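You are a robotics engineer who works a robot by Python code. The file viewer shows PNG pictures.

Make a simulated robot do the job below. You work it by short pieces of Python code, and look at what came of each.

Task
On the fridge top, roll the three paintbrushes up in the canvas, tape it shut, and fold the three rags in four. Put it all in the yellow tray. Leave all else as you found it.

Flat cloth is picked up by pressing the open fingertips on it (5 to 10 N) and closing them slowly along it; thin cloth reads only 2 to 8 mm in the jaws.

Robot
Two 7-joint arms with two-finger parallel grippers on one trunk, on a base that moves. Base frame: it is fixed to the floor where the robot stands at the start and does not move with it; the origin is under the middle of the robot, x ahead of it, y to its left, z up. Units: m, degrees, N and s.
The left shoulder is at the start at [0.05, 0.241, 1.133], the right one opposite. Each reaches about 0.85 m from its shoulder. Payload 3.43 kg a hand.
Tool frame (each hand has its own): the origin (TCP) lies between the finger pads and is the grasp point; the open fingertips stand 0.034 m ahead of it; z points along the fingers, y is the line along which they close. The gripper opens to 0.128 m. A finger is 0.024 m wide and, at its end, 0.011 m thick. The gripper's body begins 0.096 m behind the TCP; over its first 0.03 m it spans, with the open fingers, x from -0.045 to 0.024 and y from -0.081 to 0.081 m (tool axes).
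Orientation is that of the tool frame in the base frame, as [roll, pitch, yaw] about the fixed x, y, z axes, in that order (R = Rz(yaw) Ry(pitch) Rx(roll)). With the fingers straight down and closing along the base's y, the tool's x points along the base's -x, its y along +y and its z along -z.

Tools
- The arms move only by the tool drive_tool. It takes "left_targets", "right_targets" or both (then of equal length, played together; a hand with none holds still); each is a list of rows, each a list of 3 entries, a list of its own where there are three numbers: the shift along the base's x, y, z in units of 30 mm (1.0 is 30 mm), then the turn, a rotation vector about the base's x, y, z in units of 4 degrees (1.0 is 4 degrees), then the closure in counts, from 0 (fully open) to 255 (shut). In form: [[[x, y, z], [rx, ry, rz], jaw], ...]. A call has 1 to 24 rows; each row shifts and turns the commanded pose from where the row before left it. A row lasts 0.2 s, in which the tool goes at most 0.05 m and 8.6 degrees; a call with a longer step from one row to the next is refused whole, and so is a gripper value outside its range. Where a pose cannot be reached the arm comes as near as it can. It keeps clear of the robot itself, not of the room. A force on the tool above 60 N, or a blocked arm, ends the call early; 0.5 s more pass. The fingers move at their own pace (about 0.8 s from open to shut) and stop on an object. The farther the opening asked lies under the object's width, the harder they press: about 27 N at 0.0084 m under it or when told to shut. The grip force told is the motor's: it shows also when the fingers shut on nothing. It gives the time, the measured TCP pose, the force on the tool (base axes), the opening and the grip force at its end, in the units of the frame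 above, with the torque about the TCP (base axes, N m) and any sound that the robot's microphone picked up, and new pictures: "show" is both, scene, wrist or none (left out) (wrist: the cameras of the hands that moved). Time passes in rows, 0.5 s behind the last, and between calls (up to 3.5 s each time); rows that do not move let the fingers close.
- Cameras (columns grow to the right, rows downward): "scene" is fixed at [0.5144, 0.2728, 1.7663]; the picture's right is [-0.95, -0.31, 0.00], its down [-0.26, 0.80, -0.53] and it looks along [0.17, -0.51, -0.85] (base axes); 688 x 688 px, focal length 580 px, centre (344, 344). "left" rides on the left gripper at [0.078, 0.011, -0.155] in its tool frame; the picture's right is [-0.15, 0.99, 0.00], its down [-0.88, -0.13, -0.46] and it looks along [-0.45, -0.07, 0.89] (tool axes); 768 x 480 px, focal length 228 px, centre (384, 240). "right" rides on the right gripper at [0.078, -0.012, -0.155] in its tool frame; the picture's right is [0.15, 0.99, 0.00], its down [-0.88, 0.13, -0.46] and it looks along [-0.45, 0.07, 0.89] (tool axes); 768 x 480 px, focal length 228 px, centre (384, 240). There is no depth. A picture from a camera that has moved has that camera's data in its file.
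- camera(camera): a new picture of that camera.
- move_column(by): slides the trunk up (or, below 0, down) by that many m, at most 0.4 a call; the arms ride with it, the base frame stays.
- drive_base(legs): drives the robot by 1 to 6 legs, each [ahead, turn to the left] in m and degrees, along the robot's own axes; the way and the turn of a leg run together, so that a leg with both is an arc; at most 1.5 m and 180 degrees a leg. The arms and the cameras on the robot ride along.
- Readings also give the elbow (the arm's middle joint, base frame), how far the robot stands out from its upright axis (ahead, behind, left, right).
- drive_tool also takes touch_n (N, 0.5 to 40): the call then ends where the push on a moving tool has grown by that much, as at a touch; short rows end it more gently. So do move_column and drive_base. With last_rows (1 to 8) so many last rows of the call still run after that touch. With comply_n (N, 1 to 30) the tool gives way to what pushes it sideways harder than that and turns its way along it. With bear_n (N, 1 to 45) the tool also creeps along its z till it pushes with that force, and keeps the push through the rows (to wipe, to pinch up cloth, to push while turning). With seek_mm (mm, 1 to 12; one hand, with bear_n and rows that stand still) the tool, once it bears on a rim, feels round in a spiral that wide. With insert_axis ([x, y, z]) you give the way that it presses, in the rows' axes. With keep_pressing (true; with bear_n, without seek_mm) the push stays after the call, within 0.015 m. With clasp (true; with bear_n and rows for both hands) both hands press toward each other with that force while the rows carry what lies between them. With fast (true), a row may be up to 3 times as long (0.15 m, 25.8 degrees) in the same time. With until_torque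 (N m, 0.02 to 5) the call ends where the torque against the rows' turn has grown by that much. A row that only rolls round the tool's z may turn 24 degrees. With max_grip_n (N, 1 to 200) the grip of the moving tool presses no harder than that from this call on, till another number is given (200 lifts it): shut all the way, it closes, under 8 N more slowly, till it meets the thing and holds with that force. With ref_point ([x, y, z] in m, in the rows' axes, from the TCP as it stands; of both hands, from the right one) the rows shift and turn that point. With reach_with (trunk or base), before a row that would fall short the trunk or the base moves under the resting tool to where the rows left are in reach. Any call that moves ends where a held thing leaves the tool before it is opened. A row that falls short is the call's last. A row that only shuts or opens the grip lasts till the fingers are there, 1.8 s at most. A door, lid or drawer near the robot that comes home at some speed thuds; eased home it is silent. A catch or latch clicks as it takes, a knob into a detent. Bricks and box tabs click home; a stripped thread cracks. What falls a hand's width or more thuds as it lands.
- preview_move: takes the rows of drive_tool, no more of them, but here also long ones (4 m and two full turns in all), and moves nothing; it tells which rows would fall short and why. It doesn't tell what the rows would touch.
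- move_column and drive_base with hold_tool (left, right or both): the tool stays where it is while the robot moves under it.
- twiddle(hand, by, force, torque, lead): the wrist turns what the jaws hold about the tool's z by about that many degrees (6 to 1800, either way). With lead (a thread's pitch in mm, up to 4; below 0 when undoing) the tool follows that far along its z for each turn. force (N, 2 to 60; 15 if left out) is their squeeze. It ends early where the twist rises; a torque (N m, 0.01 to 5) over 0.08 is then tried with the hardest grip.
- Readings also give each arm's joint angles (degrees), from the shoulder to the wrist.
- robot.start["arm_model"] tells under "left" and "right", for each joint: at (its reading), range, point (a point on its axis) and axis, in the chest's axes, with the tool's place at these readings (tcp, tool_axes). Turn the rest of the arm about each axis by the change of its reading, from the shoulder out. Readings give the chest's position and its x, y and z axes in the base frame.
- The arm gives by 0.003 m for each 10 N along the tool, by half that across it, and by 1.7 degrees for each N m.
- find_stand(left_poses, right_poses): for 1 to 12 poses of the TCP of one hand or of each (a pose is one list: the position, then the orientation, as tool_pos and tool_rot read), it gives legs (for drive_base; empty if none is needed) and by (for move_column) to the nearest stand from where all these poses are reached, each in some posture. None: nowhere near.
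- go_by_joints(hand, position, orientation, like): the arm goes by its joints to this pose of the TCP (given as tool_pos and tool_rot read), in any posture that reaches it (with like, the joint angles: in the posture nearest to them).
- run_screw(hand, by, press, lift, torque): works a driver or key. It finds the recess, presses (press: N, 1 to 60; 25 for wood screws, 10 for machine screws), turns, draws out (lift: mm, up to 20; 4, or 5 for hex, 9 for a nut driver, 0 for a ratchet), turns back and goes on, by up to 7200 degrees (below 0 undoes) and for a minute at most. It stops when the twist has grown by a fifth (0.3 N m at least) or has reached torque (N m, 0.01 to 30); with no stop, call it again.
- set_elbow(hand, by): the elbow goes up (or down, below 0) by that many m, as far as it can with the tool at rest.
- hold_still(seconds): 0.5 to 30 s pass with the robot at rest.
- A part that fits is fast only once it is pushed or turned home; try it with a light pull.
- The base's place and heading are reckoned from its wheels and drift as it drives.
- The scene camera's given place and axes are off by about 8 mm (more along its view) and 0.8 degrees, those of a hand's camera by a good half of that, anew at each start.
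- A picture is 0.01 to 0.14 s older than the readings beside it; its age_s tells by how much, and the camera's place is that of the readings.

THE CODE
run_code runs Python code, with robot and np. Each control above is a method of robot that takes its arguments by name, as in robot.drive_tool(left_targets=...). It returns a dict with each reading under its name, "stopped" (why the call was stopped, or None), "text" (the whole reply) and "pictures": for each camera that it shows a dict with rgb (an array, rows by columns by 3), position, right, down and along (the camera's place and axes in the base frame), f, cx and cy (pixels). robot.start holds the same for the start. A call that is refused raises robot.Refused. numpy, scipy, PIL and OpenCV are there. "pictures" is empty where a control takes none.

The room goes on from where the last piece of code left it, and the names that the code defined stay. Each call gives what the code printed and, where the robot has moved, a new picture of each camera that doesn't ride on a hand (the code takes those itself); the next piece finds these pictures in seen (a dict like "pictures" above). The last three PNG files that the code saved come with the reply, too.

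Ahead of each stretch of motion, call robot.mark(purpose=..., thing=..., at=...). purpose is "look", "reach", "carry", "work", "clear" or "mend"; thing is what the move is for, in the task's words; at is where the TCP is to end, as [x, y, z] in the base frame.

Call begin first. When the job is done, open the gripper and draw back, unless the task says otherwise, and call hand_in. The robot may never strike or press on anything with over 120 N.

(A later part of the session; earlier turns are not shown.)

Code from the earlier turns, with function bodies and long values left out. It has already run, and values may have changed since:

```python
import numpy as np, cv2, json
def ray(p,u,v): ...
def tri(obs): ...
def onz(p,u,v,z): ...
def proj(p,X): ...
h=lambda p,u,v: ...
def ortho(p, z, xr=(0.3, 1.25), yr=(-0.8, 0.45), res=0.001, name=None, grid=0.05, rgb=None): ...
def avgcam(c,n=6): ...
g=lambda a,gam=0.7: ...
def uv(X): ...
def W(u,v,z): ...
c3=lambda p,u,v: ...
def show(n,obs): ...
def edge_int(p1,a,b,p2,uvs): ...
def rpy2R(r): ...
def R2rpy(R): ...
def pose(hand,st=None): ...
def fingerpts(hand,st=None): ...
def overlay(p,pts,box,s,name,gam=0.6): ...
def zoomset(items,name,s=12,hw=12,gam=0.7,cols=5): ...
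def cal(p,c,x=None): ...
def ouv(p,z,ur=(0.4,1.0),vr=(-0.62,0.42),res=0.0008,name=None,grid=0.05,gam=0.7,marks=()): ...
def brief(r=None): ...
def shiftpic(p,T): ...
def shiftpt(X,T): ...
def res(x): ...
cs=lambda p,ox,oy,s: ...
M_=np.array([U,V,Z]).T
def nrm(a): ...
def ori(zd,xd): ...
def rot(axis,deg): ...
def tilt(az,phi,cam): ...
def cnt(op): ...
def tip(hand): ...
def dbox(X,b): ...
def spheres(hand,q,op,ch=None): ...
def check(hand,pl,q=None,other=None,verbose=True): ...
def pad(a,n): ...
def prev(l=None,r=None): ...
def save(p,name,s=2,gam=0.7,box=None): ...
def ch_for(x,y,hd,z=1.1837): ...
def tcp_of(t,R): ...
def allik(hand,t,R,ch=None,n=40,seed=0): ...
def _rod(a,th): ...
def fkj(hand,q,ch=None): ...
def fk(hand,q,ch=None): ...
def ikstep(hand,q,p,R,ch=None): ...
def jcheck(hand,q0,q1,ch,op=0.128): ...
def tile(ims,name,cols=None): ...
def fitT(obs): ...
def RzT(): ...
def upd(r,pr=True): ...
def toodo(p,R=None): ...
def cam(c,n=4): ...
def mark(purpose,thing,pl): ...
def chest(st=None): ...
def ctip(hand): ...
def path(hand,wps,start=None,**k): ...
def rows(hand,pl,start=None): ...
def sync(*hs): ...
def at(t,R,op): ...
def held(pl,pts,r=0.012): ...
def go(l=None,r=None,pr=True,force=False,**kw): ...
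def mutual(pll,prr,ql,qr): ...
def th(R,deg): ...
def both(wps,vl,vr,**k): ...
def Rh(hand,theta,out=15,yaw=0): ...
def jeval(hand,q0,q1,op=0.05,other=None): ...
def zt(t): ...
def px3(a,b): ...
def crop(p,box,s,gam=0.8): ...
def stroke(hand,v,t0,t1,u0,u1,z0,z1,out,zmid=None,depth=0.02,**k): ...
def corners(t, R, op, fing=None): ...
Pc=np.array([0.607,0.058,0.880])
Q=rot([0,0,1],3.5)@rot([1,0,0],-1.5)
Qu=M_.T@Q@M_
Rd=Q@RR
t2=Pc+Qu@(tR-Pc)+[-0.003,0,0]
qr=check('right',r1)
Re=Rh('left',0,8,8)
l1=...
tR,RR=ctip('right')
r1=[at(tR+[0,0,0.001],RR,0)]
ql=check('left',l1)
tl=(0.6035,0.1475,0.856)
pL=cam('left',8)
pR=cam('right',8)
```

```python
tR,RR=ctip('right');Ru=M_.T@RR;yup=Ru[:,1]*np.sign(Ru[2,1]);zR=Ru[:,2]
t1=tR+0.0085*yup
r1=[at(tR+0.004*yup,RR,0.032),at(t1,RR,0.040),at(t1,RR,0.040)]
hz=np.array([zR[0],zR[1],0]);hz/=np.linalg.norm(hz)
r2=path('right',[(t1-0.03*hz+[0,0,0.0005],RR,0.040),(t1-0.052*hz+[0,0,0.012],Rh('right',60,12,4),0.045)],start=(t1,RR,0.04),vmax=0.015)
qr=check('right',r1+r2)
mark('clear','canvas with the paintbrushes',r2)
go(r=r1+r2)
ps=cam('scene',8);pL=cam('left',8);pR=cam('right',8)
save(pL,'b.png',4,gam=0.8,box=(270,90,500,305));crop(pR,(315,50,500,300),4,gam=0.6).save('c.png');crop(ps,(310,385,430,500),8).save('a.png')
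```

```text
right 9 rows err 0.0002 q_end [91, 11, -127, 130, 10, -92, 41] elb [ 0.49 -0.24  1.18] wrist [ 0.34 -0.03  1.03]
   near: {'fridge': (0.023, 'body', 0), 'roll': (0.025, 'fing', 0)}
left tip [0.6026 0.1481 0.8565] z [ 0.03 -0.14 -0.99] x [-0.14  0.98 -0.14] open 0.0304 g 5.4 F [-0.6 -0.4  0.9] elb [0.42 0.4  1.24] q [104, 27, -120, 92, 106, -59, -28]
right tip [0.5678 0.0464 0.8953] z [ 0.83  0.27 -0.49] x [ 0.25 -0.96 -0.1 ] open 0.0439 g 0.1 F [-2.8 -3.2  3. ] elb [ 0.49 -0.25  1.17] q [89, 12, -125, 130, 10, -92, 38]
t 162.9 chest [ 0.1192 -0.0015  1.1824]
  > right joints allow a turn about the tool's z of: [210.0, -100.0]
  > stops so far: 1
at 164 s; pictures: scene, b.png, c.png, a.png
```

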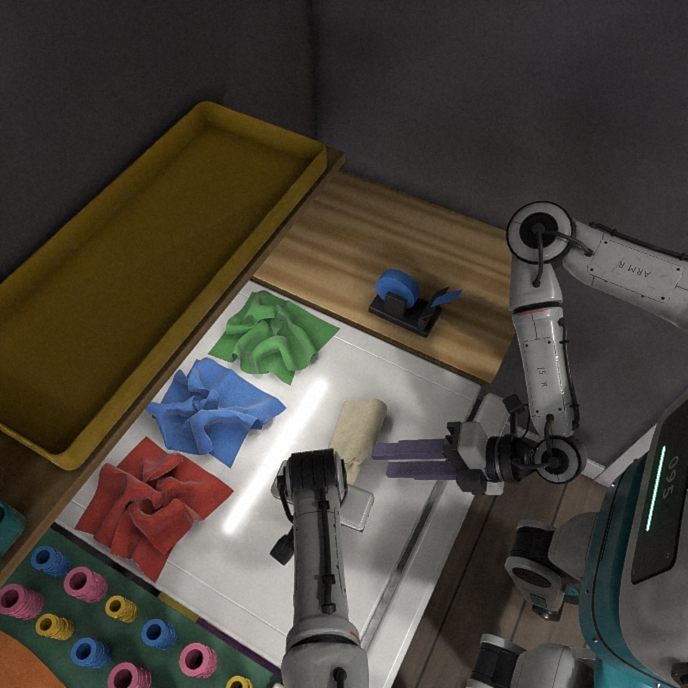

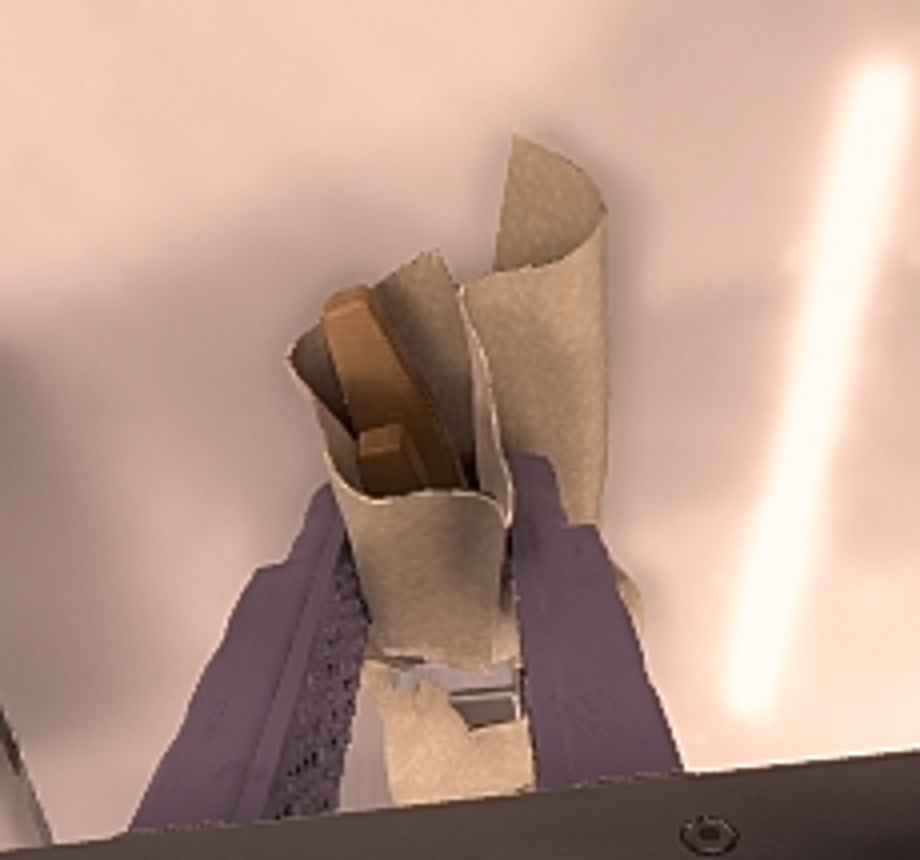

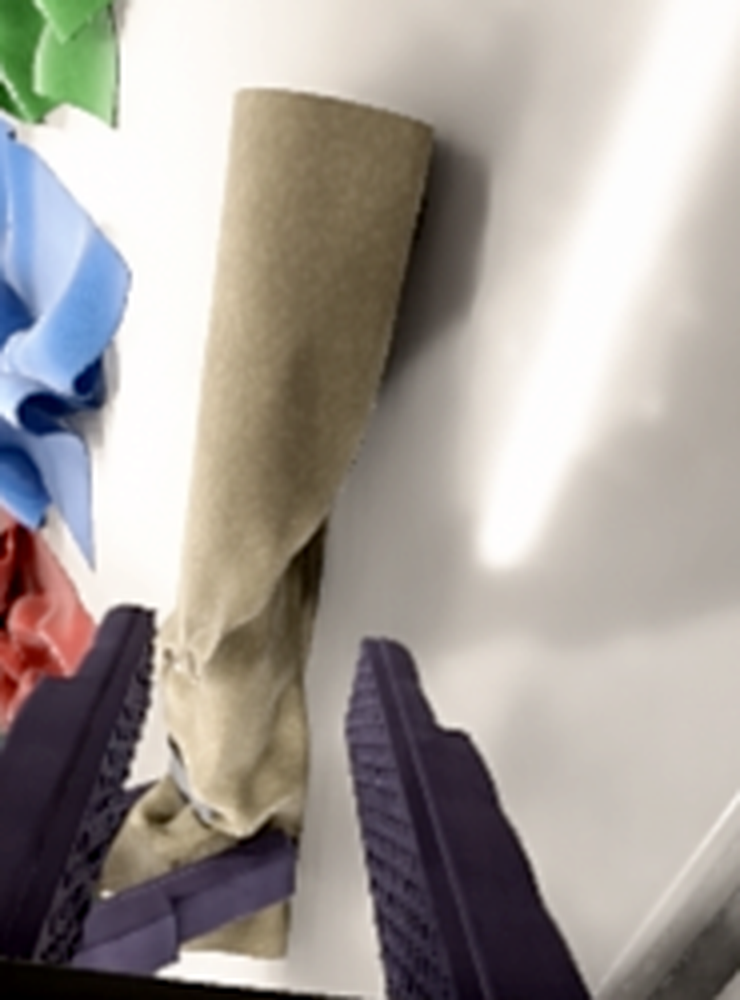

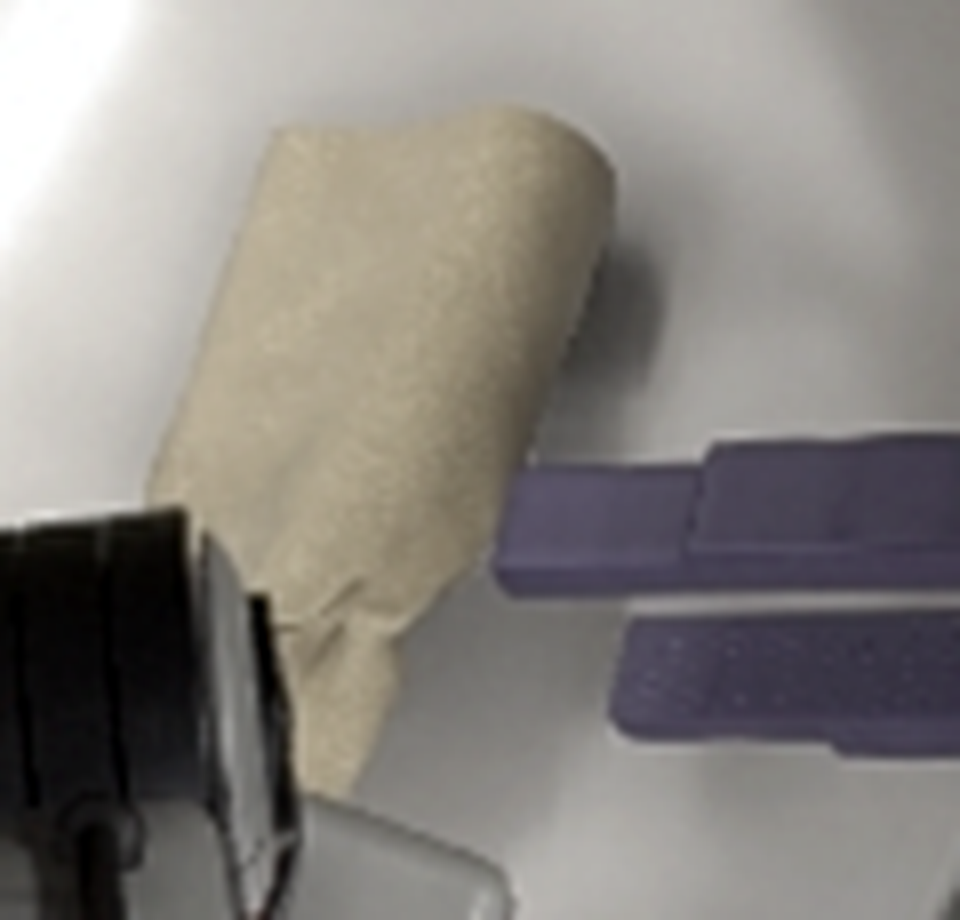

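```python
ouv(ps,0.86,(0.56,0.70),(-0.08,0.12),0.0002,'a.png',grid=0.02,gam=1.0)
ouv(pL,0.864,(0.56,0.68),(0.06,0.24),0.0002,'b.png',grid=0.02,gam=0.7)
def sc(a,b): return ps,310+a/8,385+b/8
def rc(a,b): return pR,315+a/4,50+b/4
show('end top',[sc(500,102),rc(240,90)])
show('end near',[sc(618,195),rc(433,125)])
show('crease',[sc(400,633),rc(225,632)])
print('far',[uv(onz(*sc(a,b),0.858)) for a,b in((275,130),(215,300),(150,480))])
print('narrow axis',[uv(onz(pL,270+a/4,90+b/4,0.864))[:2] for a,b in((345,308),(372,370),(400,420),(420,395),(345,385),(465,485))])
```

```text
end top [ 0.6134 -0.1623  0.8845] uv [ 0.6327 -0.0478  0.8845] [0.0001, 0.0001]
end near [ 0.5852 -0.1608  0.8579] uv [ 0.6047 -0.0515  0.8579] [0.0011, 0.0011]
crease [ 0.5994 -0.0466  0.8852] uv [0.5979 0.0634 0.8852] [0.0037, 0.0037]
far [array([ 0.6775, -0.03  ,  0.858 ]), array([0.669 , 0.0113, 0.858 ]), array([0.6606, 0.0534, 0.858 ])]
narrow axis [array([0.585 , 0.1977]), array([0.5894, 0.1853]), array([0.5945, 0.1746]), array([0.5987, 0.18  ]), array([0.5838, 0.1823]), array([0.6078, 0.1594])]
at 164 s; pictures: a.png, b.png
```

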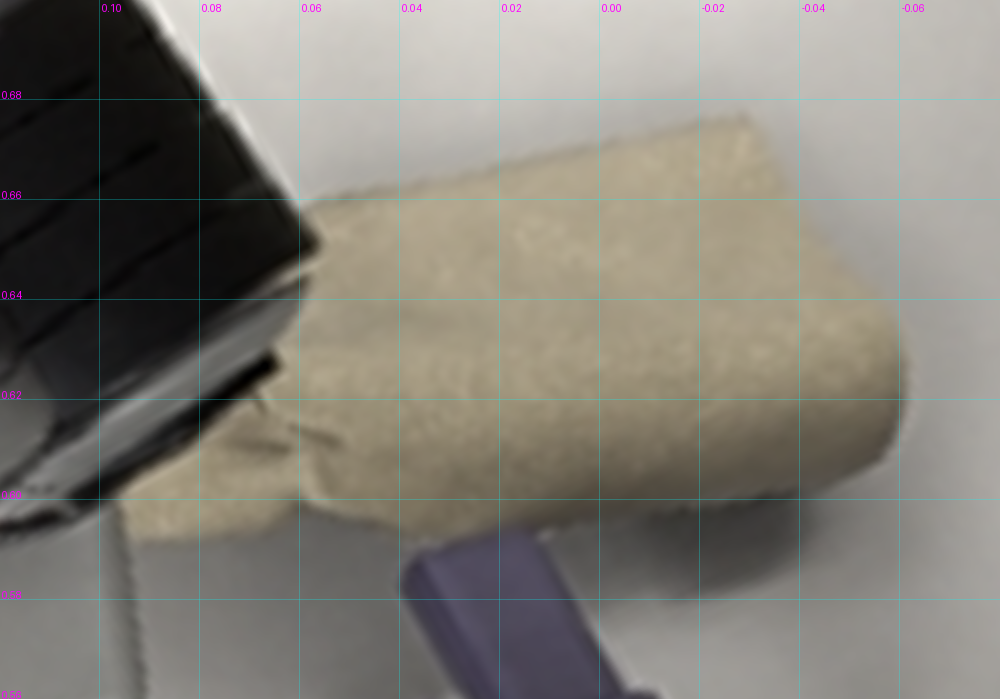

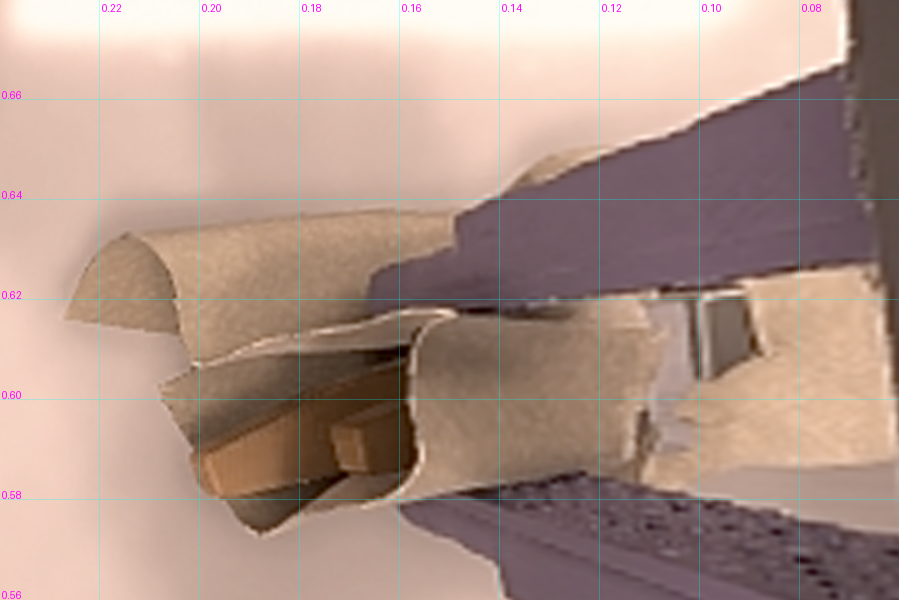

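```python
tL,RL=ctip('left');Pc=np.array([0.601,0.14,0.865])
Q=rot([np.cos(np.radians(8)),np.sin(np.radians(8)),0],6);Qu=M_.T@Q@M_;RL2=Q@RL;tl2=Pc+Qu@(tL-Pc);tl2[2]=0.8555
print(tl2)
Rf=Rh('right',0,12,10)
r1=path('right',[((0.580,0.032,0.928),Rh('right',36,14,6),0.066),((0.614,0.034,0.918),Rh('right',6,13,10),0.066),((0.619,0.043,0.8562),Rf,0.066)],vmax=0.022,wmax=7)
l1=path('left',[(tl2,RL2,0)],n=5)
qr=check('right',r1);ql=check('left',l1);mutual(l1,r1,ql,qr)
print('lowest finger z over the roll',[round(corners(M_.T@(p+0.034*R[:,2]),R,j)[:,2].min(),3) for p,R,j in r1])
mark('reach','canvas with the paintbrushes',r1)
go(l=l1,r=r1)
pL=cam('left',8);pR=cam('right',8)
save(pL,'b.png',4,gam=0.8,box=(270,90,500,305));save(pR,'c.png',4,gam=1.2,box=(280,50,500,305))
```

```text
[0.60337447 0.1483932  0.8555    ]
right 13 rows err 0.0001 q_end [96, 15, -110, 79, 107, -63, -38] elb [ 0.49 -0.26  1.2 ] wrist [ 0.63 -0.01  1.12]
   near: {'fridge': (0.048, 'fing', 0), 'roll': (0.02, 'fing', 12)}
left 5 rows err 0.0001 q_end [104, 21, -121, 89, 106, -64, -26] elb [0.44 0.38 1.25] wrist [0.6  0.16 1.13]
   near: {'roll': (0.02, 'fing', 0)}
   mutual (0.046, 'body', 'body', 12)
lowest finger z over the roll [np.float64(0.87), np.float64(0.88), np.float64(0.89), np.float64(0.898), np.float64(0.901), np.float64(0.905), np.float64(0.907), np.float64(0.909), np.float64(0.911), np.float64(0.902), np.float64(0.882), np.float64(0.863), np.float64(0.854)]
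left tip [0.602  0.1481 0.856 ] z [ 0.01 -0.03 -1.  ] x [-0.14  0.99 -0.03] open 0.0304 g 5.5 F [-1.1 -0.2  2.1] elb [0.44 0.38 1.25] q [105, 21, -122, 89, 107, -62, -25]
right tip [0.6202 0.0434 0.8623] z [-0.02  0.21 -0.98] x [ 0.17 -0.96 -0.21] open 0.0655 g 0.0 F [-1.3 -3.6 15.5] elb [ 0.49 -0.27  1.2 ] q [95, 16, -108, 79, 105, -65, -37]
t 166.7 chest [ 0.1179 -0.0016  1.1832]
  > left joints allow a turn about the tool's z of: [150.0, -210.0]
  > right joints allow a turn about the tool's z of: [230.0, -130.0]
  > stops so far: 1
at 167 s; pictures: scene, b.png, c.png
```

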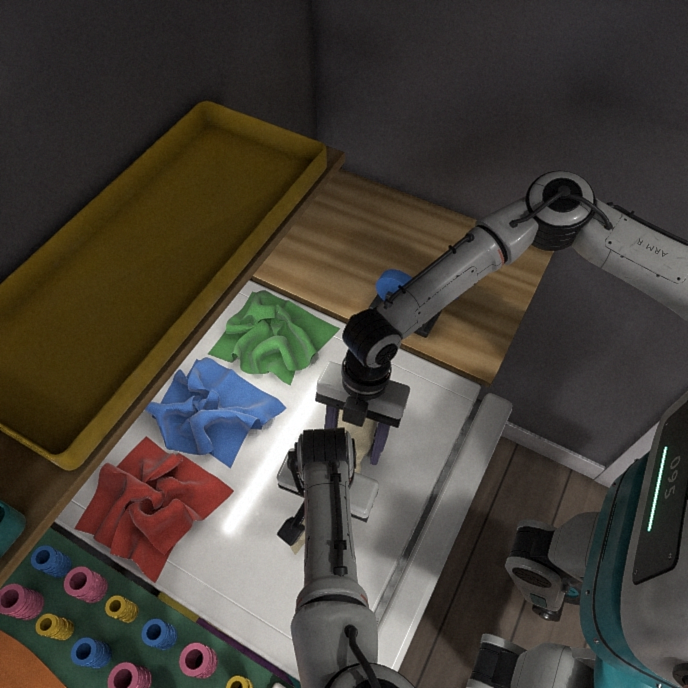

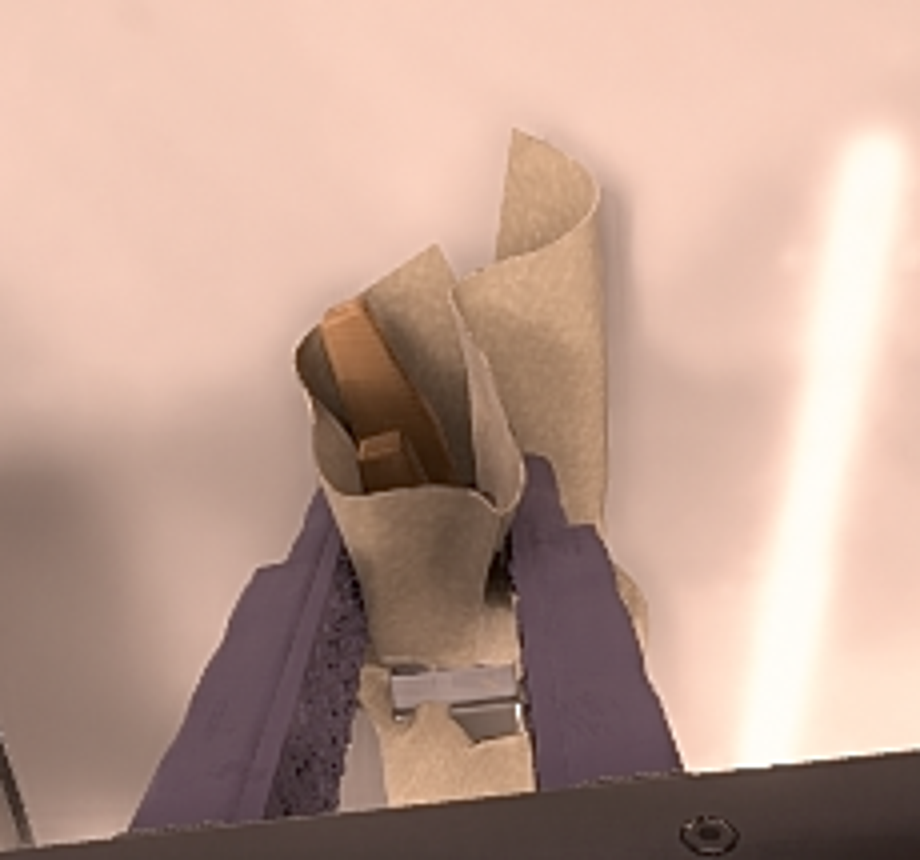

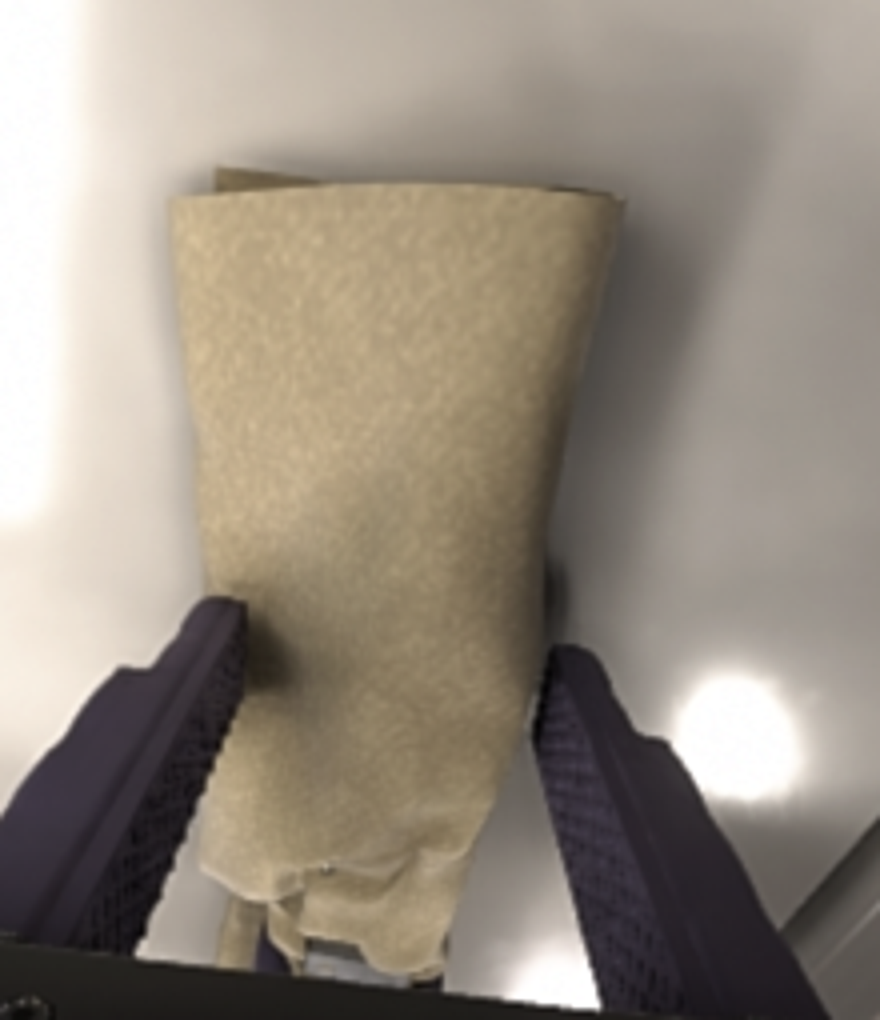

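```python
r1=path('right',[((0.620,0.0434,0.870),Rf,0.066)],n=2,ease=False)
r2=path('right',[((0.628,0.0448,0.870),Rf,0.086),((0.628,0.0448,0.870),Rf,0.086)],n=3,ease=False,start=((0.620,0.0434,0.870),Rf,0.066))
r3=path('right',[((0.628,0.0448,0.8558),Rf,0.086)],n=3,ease=False,start=((0.628,0.0448,0.870),Rf,0.086))
mark('mend','canvas with the paintbrushes',r3)
go(r=r1+r2+r3)
pL=cam('left',8);pR=cam('right',8)
save(pR,'c.png',4,gam=1.2,box=(270,50,500,305))
```

```text
left tip [0.6028 0.1487 0.8557] z [ 0.01 -0.03 -1.  ] x [-0.14  0.99 -0.03] open 0.0304 g 5.5 F [-0.8 -0.6  1.3] elb [0.44 0.38 1.25] q [105, 21, -122, 89, 107, -63, -25]
right tip [0.628  0.0445 0.8554] z [-0.04  0.21 -0.98] x [ 0.17 -0.96 -0.21] open 0.0859 g 0.1 F [-0.3  0.8  1.7] elb [ 0.49 -0.26  1.2 ] q [94, 15, -108, 76, 106, -66, -40]
t 168.9 chest [ 0.1193 -0.0015  1.1822]
  > right joints allow a turn about the tool's z of: [230.0, -130.0]
  > stops so far: 1
at 169 s; pictures: scene, c.png
```

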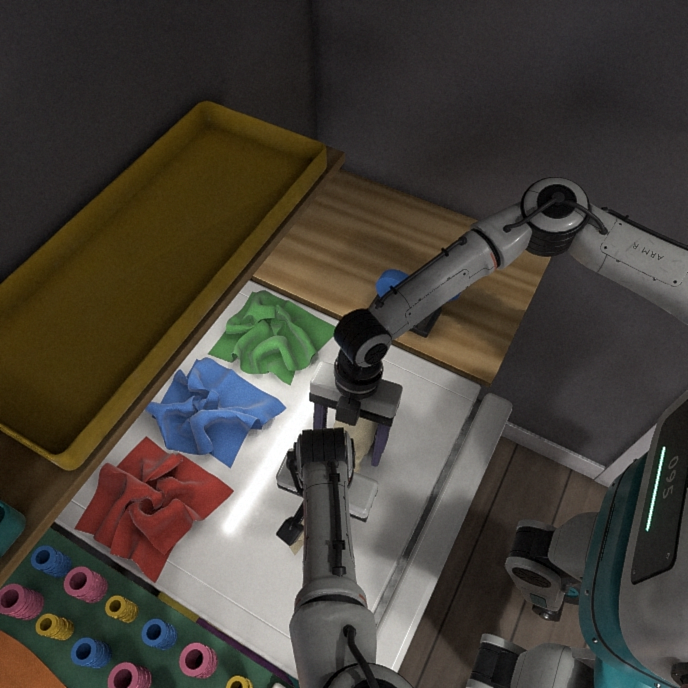

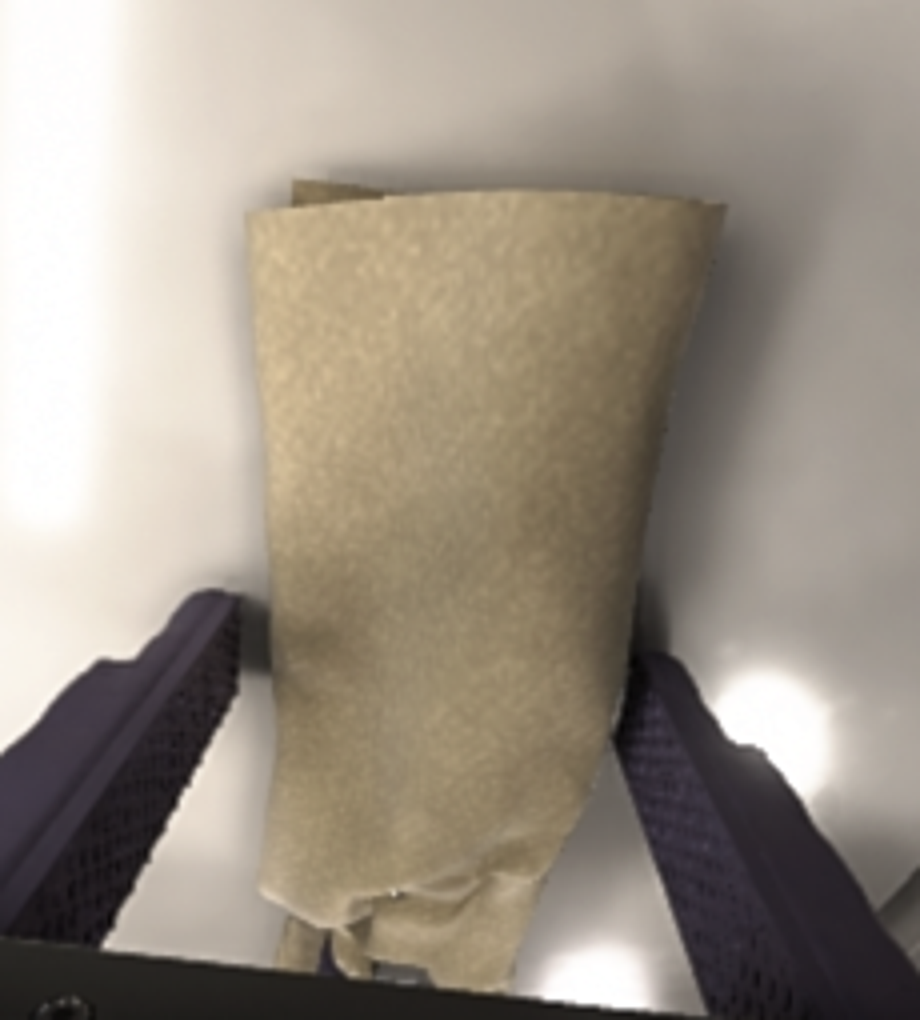

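```python
r1=path('right',[((0.620,0.0434,0.8558),Rf,0.046)],n=8,ease=False)
r1+= [at((0.620,0.0434,0.8558),Rf,0)]*2
mark('reach','canvas with the paintbrushes',r1)
go(r=r1,max_grip_n=8)
pL=cam('left',8);pR=cam('right',8)
save(pR,'c.png',4,gam=1.2,box=(270,50,500,305));save(pL,'b.png',4,gam=0.8,box=(270,90,500,305))
```

```text
left tip [0.6035 0.149  0.8557] z [ 0.01 -0.03 -1.  ] x [-0.14  0.99 -0.03] open 0.0301 g 4.4 F [2.  0.9 0.6] elb [0.44 0.38 1.25] q [105, 21, -122, 89, 107, -62, -25]
right tip [0.619  0.043  0.8557] z [-0.04  0.21 -0.98] x [ 0.17 -0.96 -0.21] open 0.0271 g 7.5 F [-2.  -2.1  2.1] elb [ 0.49 -0.27  1.2 ] q [94, 16, -108, 79, 105, -64, -38]
t 173.9 chest [ 0.1192 -0.0015  1.184 ]
  > right joints allow a turn about the tool's z of: [230.0, -130.0]
  > stops so far: 1
at 174 s; pictures: scene, c.png, b.png
```

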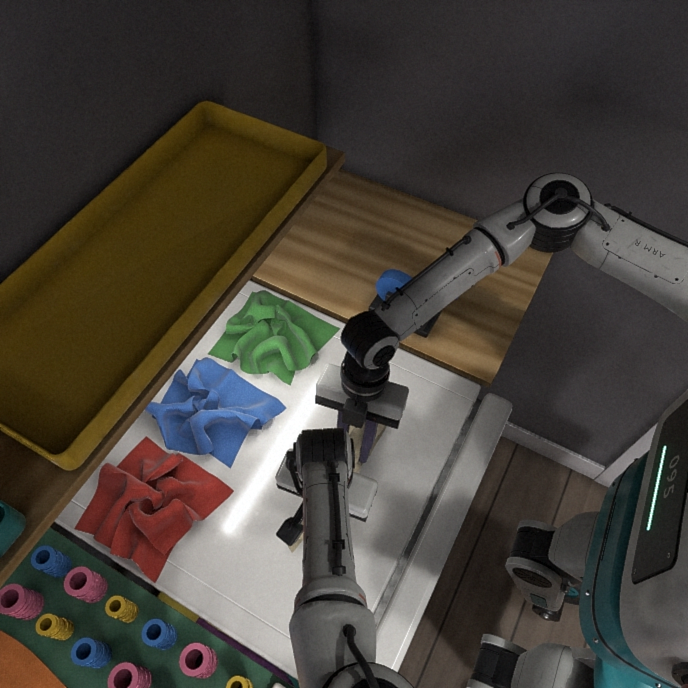

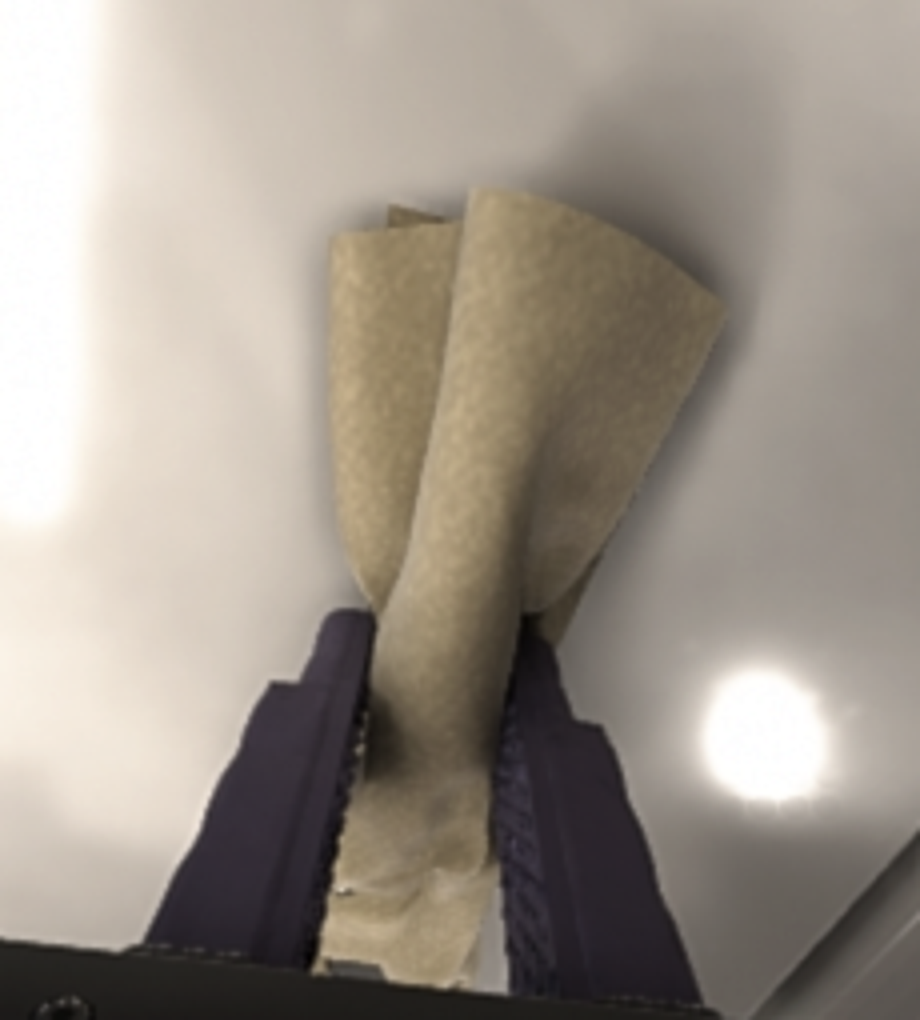

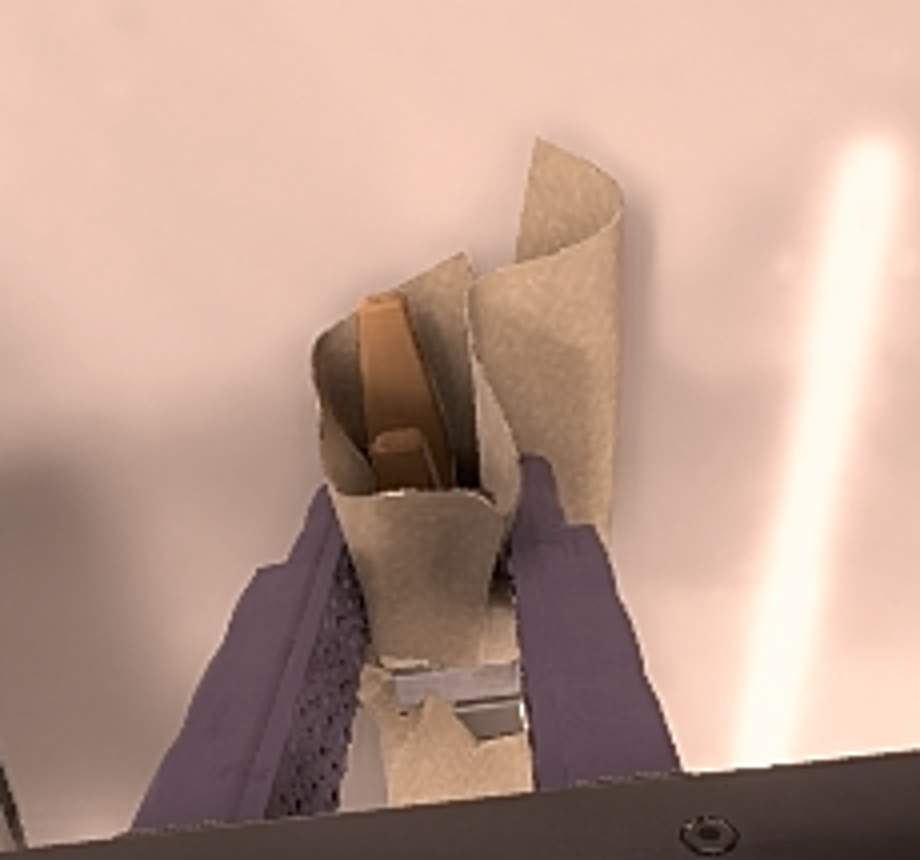

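```python
B0={h_:ctip(h_) for h_ in('left','right')};Pc0=np.array([0.611,0.096,0.872]);ax=[-np.sin(np.radians(8)),np.cos(np.radians(8)),0]
def rig(t,yaw,du=0,zmin=0.854,dzmin=0):
    Q=rot([0,0,1],yaw)@rot(ax,-t);Qu=M_.T@Q@M_;o={}
    for h_,(tp,R) in B0.items(): o[h_]=[Pc0+Qu@(tp-Pc0)+[du,0,0],Q@R]
    lo=min(corners(*o[h_],0.031)[:,2].min() for h_ in o)
    rail=min(o[h_][0][2] for h_ in o)+0.131*np.cos(np.radians(t))-0.073*np.sin(np.radians(t))
    dz=max(zmin-lo,0.854-rail,dzmin)
    for h_ in o:o[h_][0]=o[h_][0]+[0,0,dz]
    return o
def rigpath(ws,n):
    return [path(h_,[(w[h_][0],w[h_][1],0) for w in ws],n=n) for h_ in('left','right')]
ws=[rig(t,-8*t/74,du=0.004*t/74) for t in(7,14,21,28)]
l1,r1=rigpath(ws,8)
ws2=[rig(t,-8*t/74,du=0.004*t/74) for t in(40,52,63,74)]
l2,r2=[path(h_,[(w[h_][0],w[h_][1],0) for w in ws2],n=10,start=(ws[-1][h_][0],ws[-1][h_][1],0)) for h_ in('left','right')]
ql=check('left',l1+l2);qr=check('right',r1+r2);mutual(l1+l2,r1+r2,ql,qr);prev(l1+l2,r1+r2)
print(ws2[-1]['left'][0],ws2[-1]['right'][0])
```

```text
left 18 rows err 0.0002 q_end [90, 18, -141, 123, -8, -95, 46] elb [0.45 0.37 1.17] wrist [0.37 0.16 0.96]
   near: {'fridge': (0.008, 'body', 17), 'roll': (0.012, 'fing', 15)}
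right 18 rows err 0.0002 q_end [83, 9, -130, 116, -4, -96, 38] elb [ 0.49 -0.24  1.13] wrist [ 0.38 -0.01  0.96]
   near: {'fridge': (0.01, 'body', 17), 'roll': (0.011, 'fing', 15)}
   mutual (0.046, 'body', 'body', 17)
preview: every row is in reach
[0.63078926 0.14894458 0.88806361] [0.63101123 0.04265934 0.88992608]
at 174 s; pictures: scene
```

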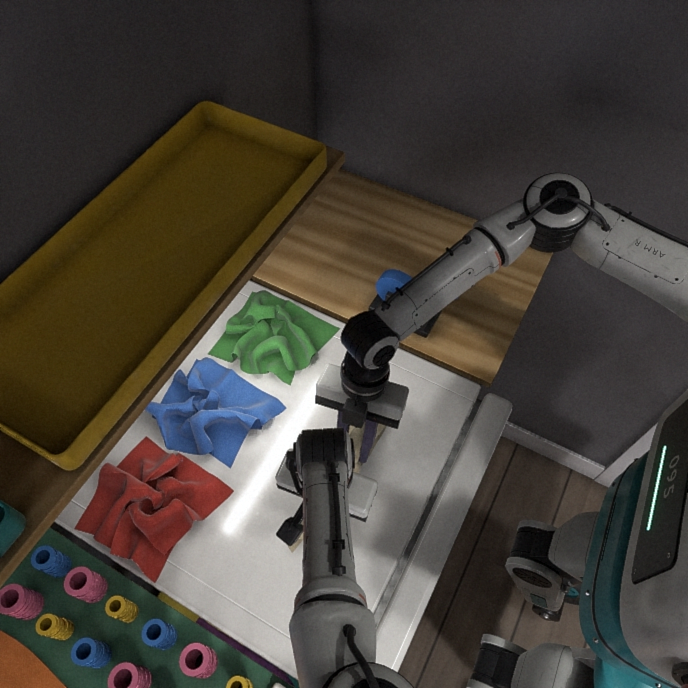

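```python
mark('work','canvas with the paintbrushes',r2)
go(l=l1,r=r1)
pL=cam('left',8);pR=cam('right',8)
save(pR,'c.png',4,gam=1.2,box=(270,50,500,305));save(pL,'b.png',4,gam=0.8,box=(270,90,500,305))
```

```text
left tip [0.6152 0.1504 0.8676] z [ 0.47  0.   -0.88] x [-0.07  1.   -0.03] open 0.0307 g 6.9 F [-1.1  1.7 -0.2] elb [0.42 0.4  1.26] q [108, 25, -126, 115, 61, -58, 12]
right tip [0.6264 0.0436 0.8674] z [ 0.43  0.25 -0.87] x [ 0.21 -0.96 -0.17] open 0.0274 g 8.4 F [-0.6 -2.6  1. ] elb [ 0.48 -0.29  1.24] q [102, 20, -119, 108, 62, -51, 5]
t 175.9 chest [ 0.1194 -0.0014  1.183 ]
  > left joints allow a turn about the tool's z of: [200.0, -240.0]
  > right joints allow a turn about the tool's z of: [240.0, -200.0]
  > stops so far: 1
at 176 s; pictures: scene, c.png, b.png
```

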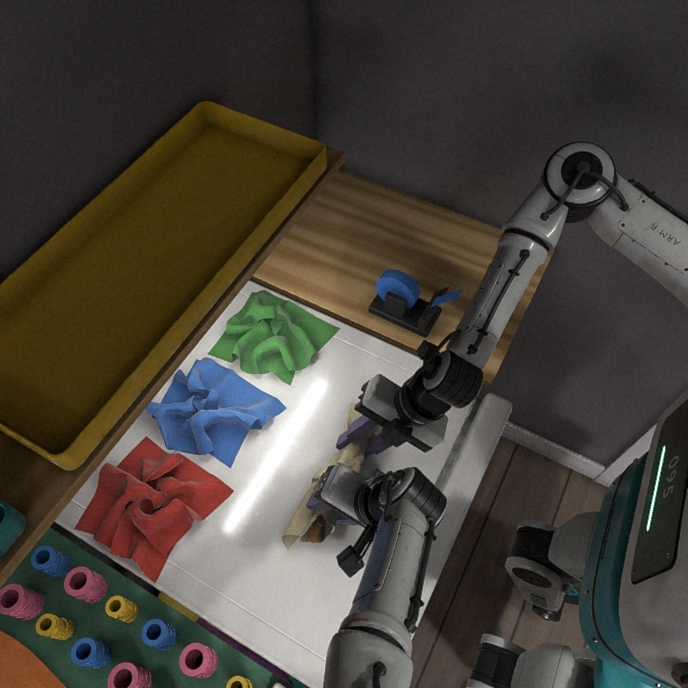

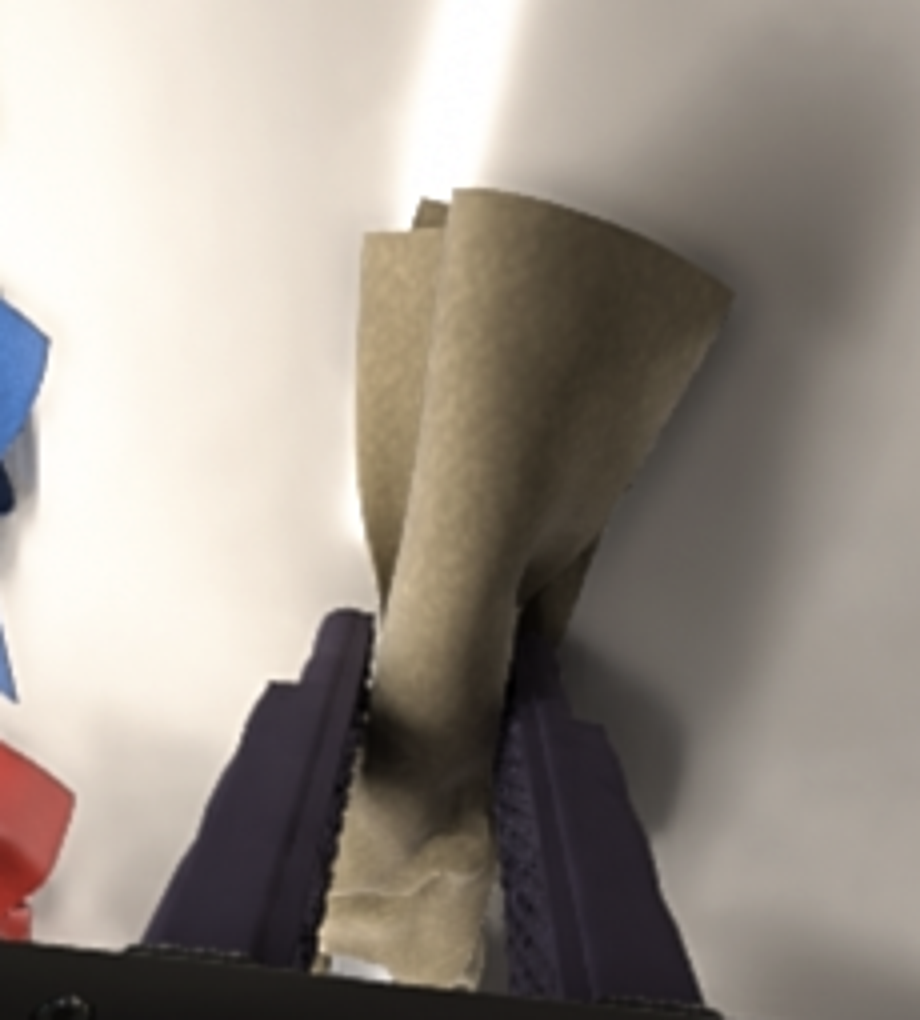

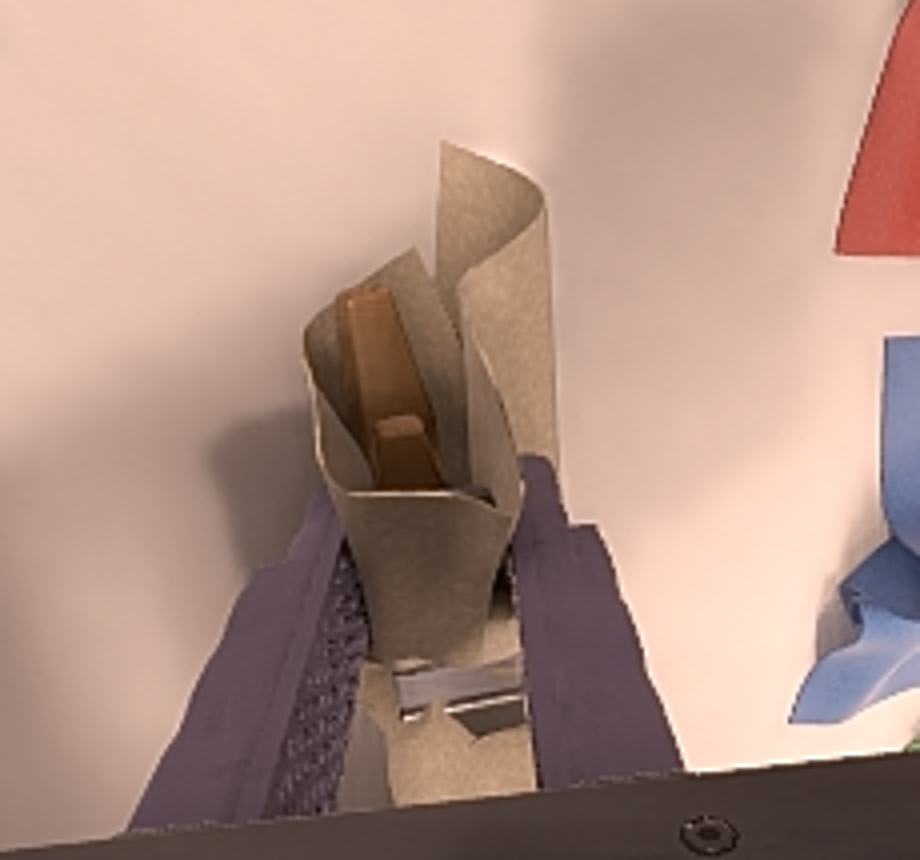

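```python
ps=cam('scene',16)
crop(ps,(275,490,345,560),14,gam=0.6).save('a.png');crop(pL,(330,115,420,225),10,gam=0.6).save('b.png');crop(pR,(345,90,465,230),7,gam=0.6).save('c.png')
```

```text
at 180 s; pictures: a.png, b.png, c.png
```

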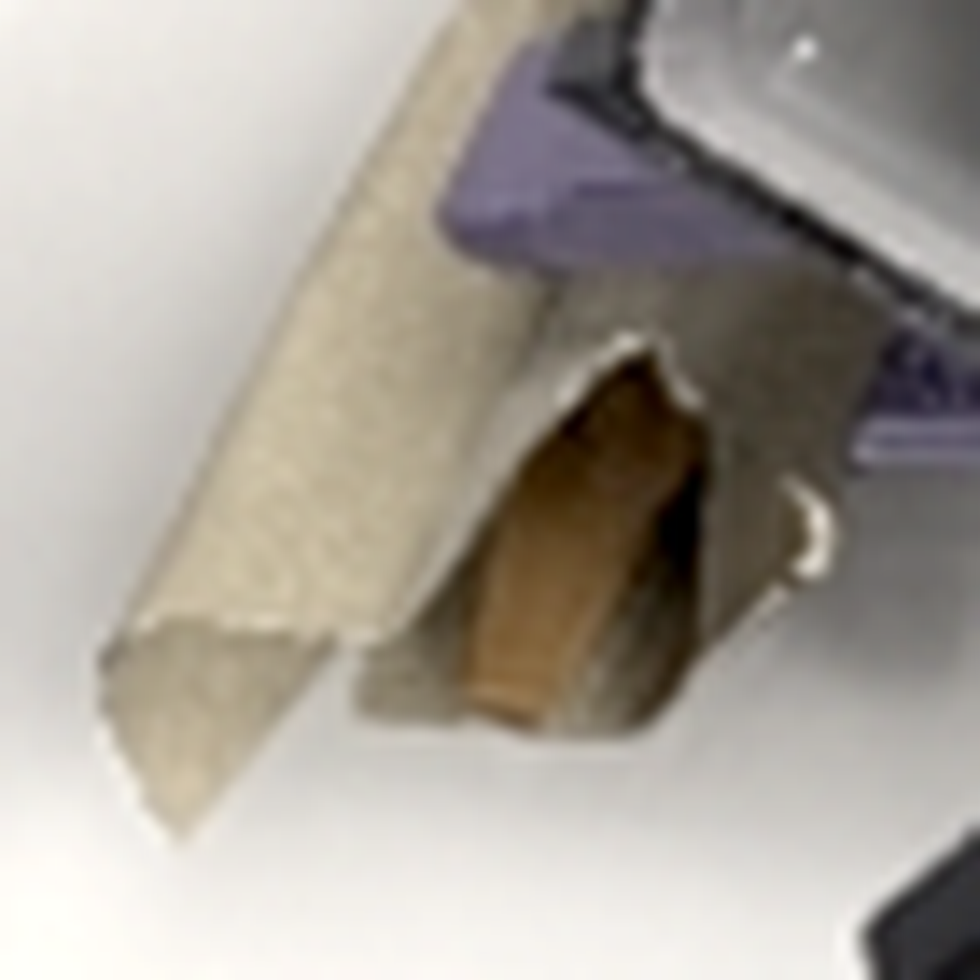

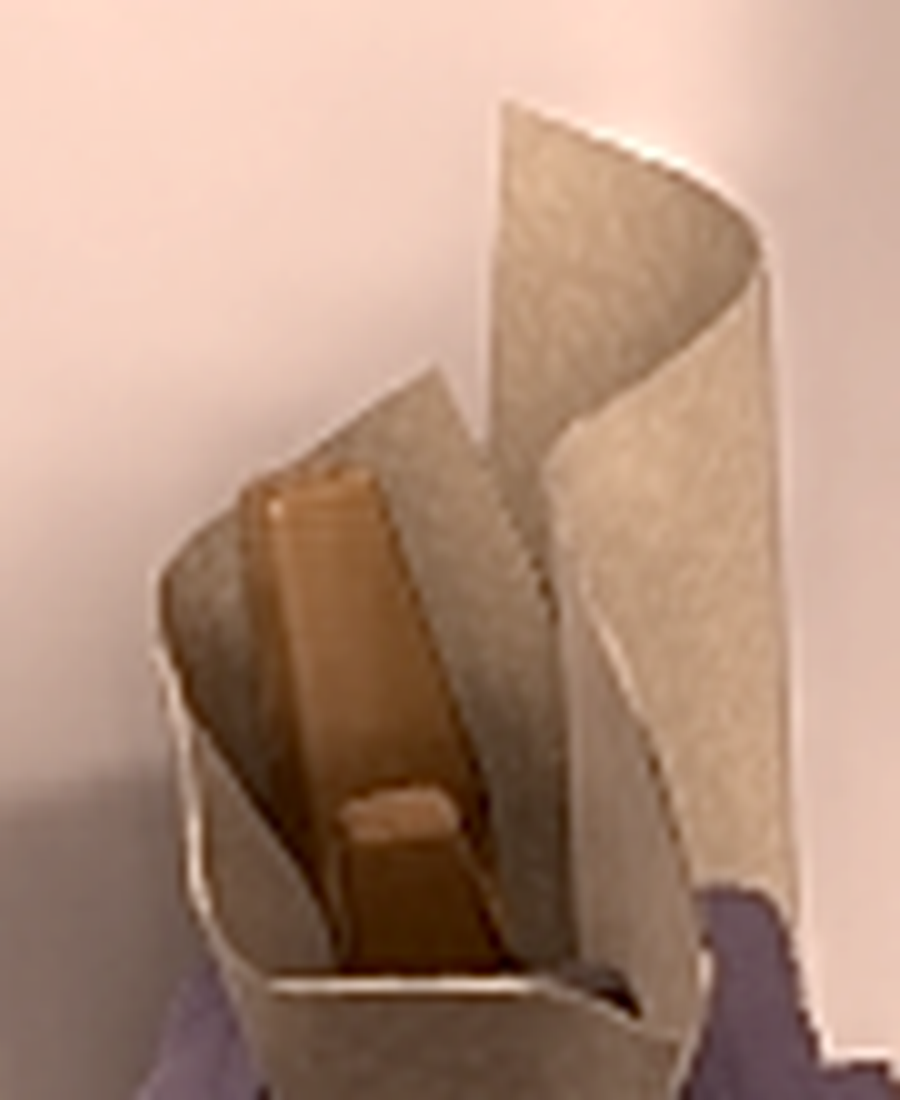

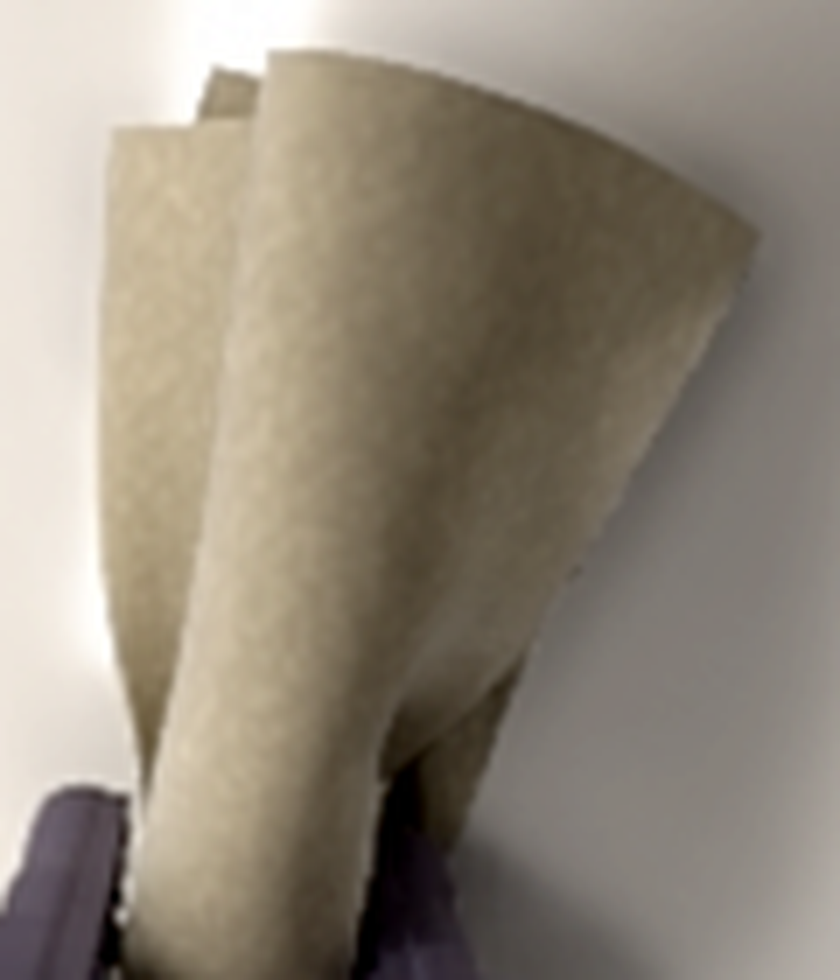

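```python
def sc(a,b): return ps,275+a/14,490+b/14
def lc(a,b): return pL,330+a/10,115+b/10
show('narrow end',[sc(508,690),lc(325,505)])
show('top end',[sc(655,440),lc(402,835)])
show('flap corner',[sc(355,715),lc(438,368)])
show('tail corner',[sc(180,845),lc(505,98)])
show('near fold',[sc(650,730),lc(160,575)])
```

```text
narrow end [0.6331 0.0839 0.8576] uv [0.6072 0.1979 0.8576] [0.0009, 0.0009]
top end [0.6257 0.0587 0.8733] uv [0.6045 0.1717 0.8733] [0.0008, 0.0008]
flap corner [0.6491 0.0902 0.8506] uv [0.6218 0.207  0.8506] [0.0012, 0.0012]
tail corner [0.6632 0.1084 0.8457] uv [0.6323 0.2274 0.8457] [0.0011, 0.0011]
near fold [0.6166 0.0838 0.8609] uv [0.591  0.1948 0.8609] [0.0008, 0.0008]
at 180 s; pictures: none, as the robot has not moved
```

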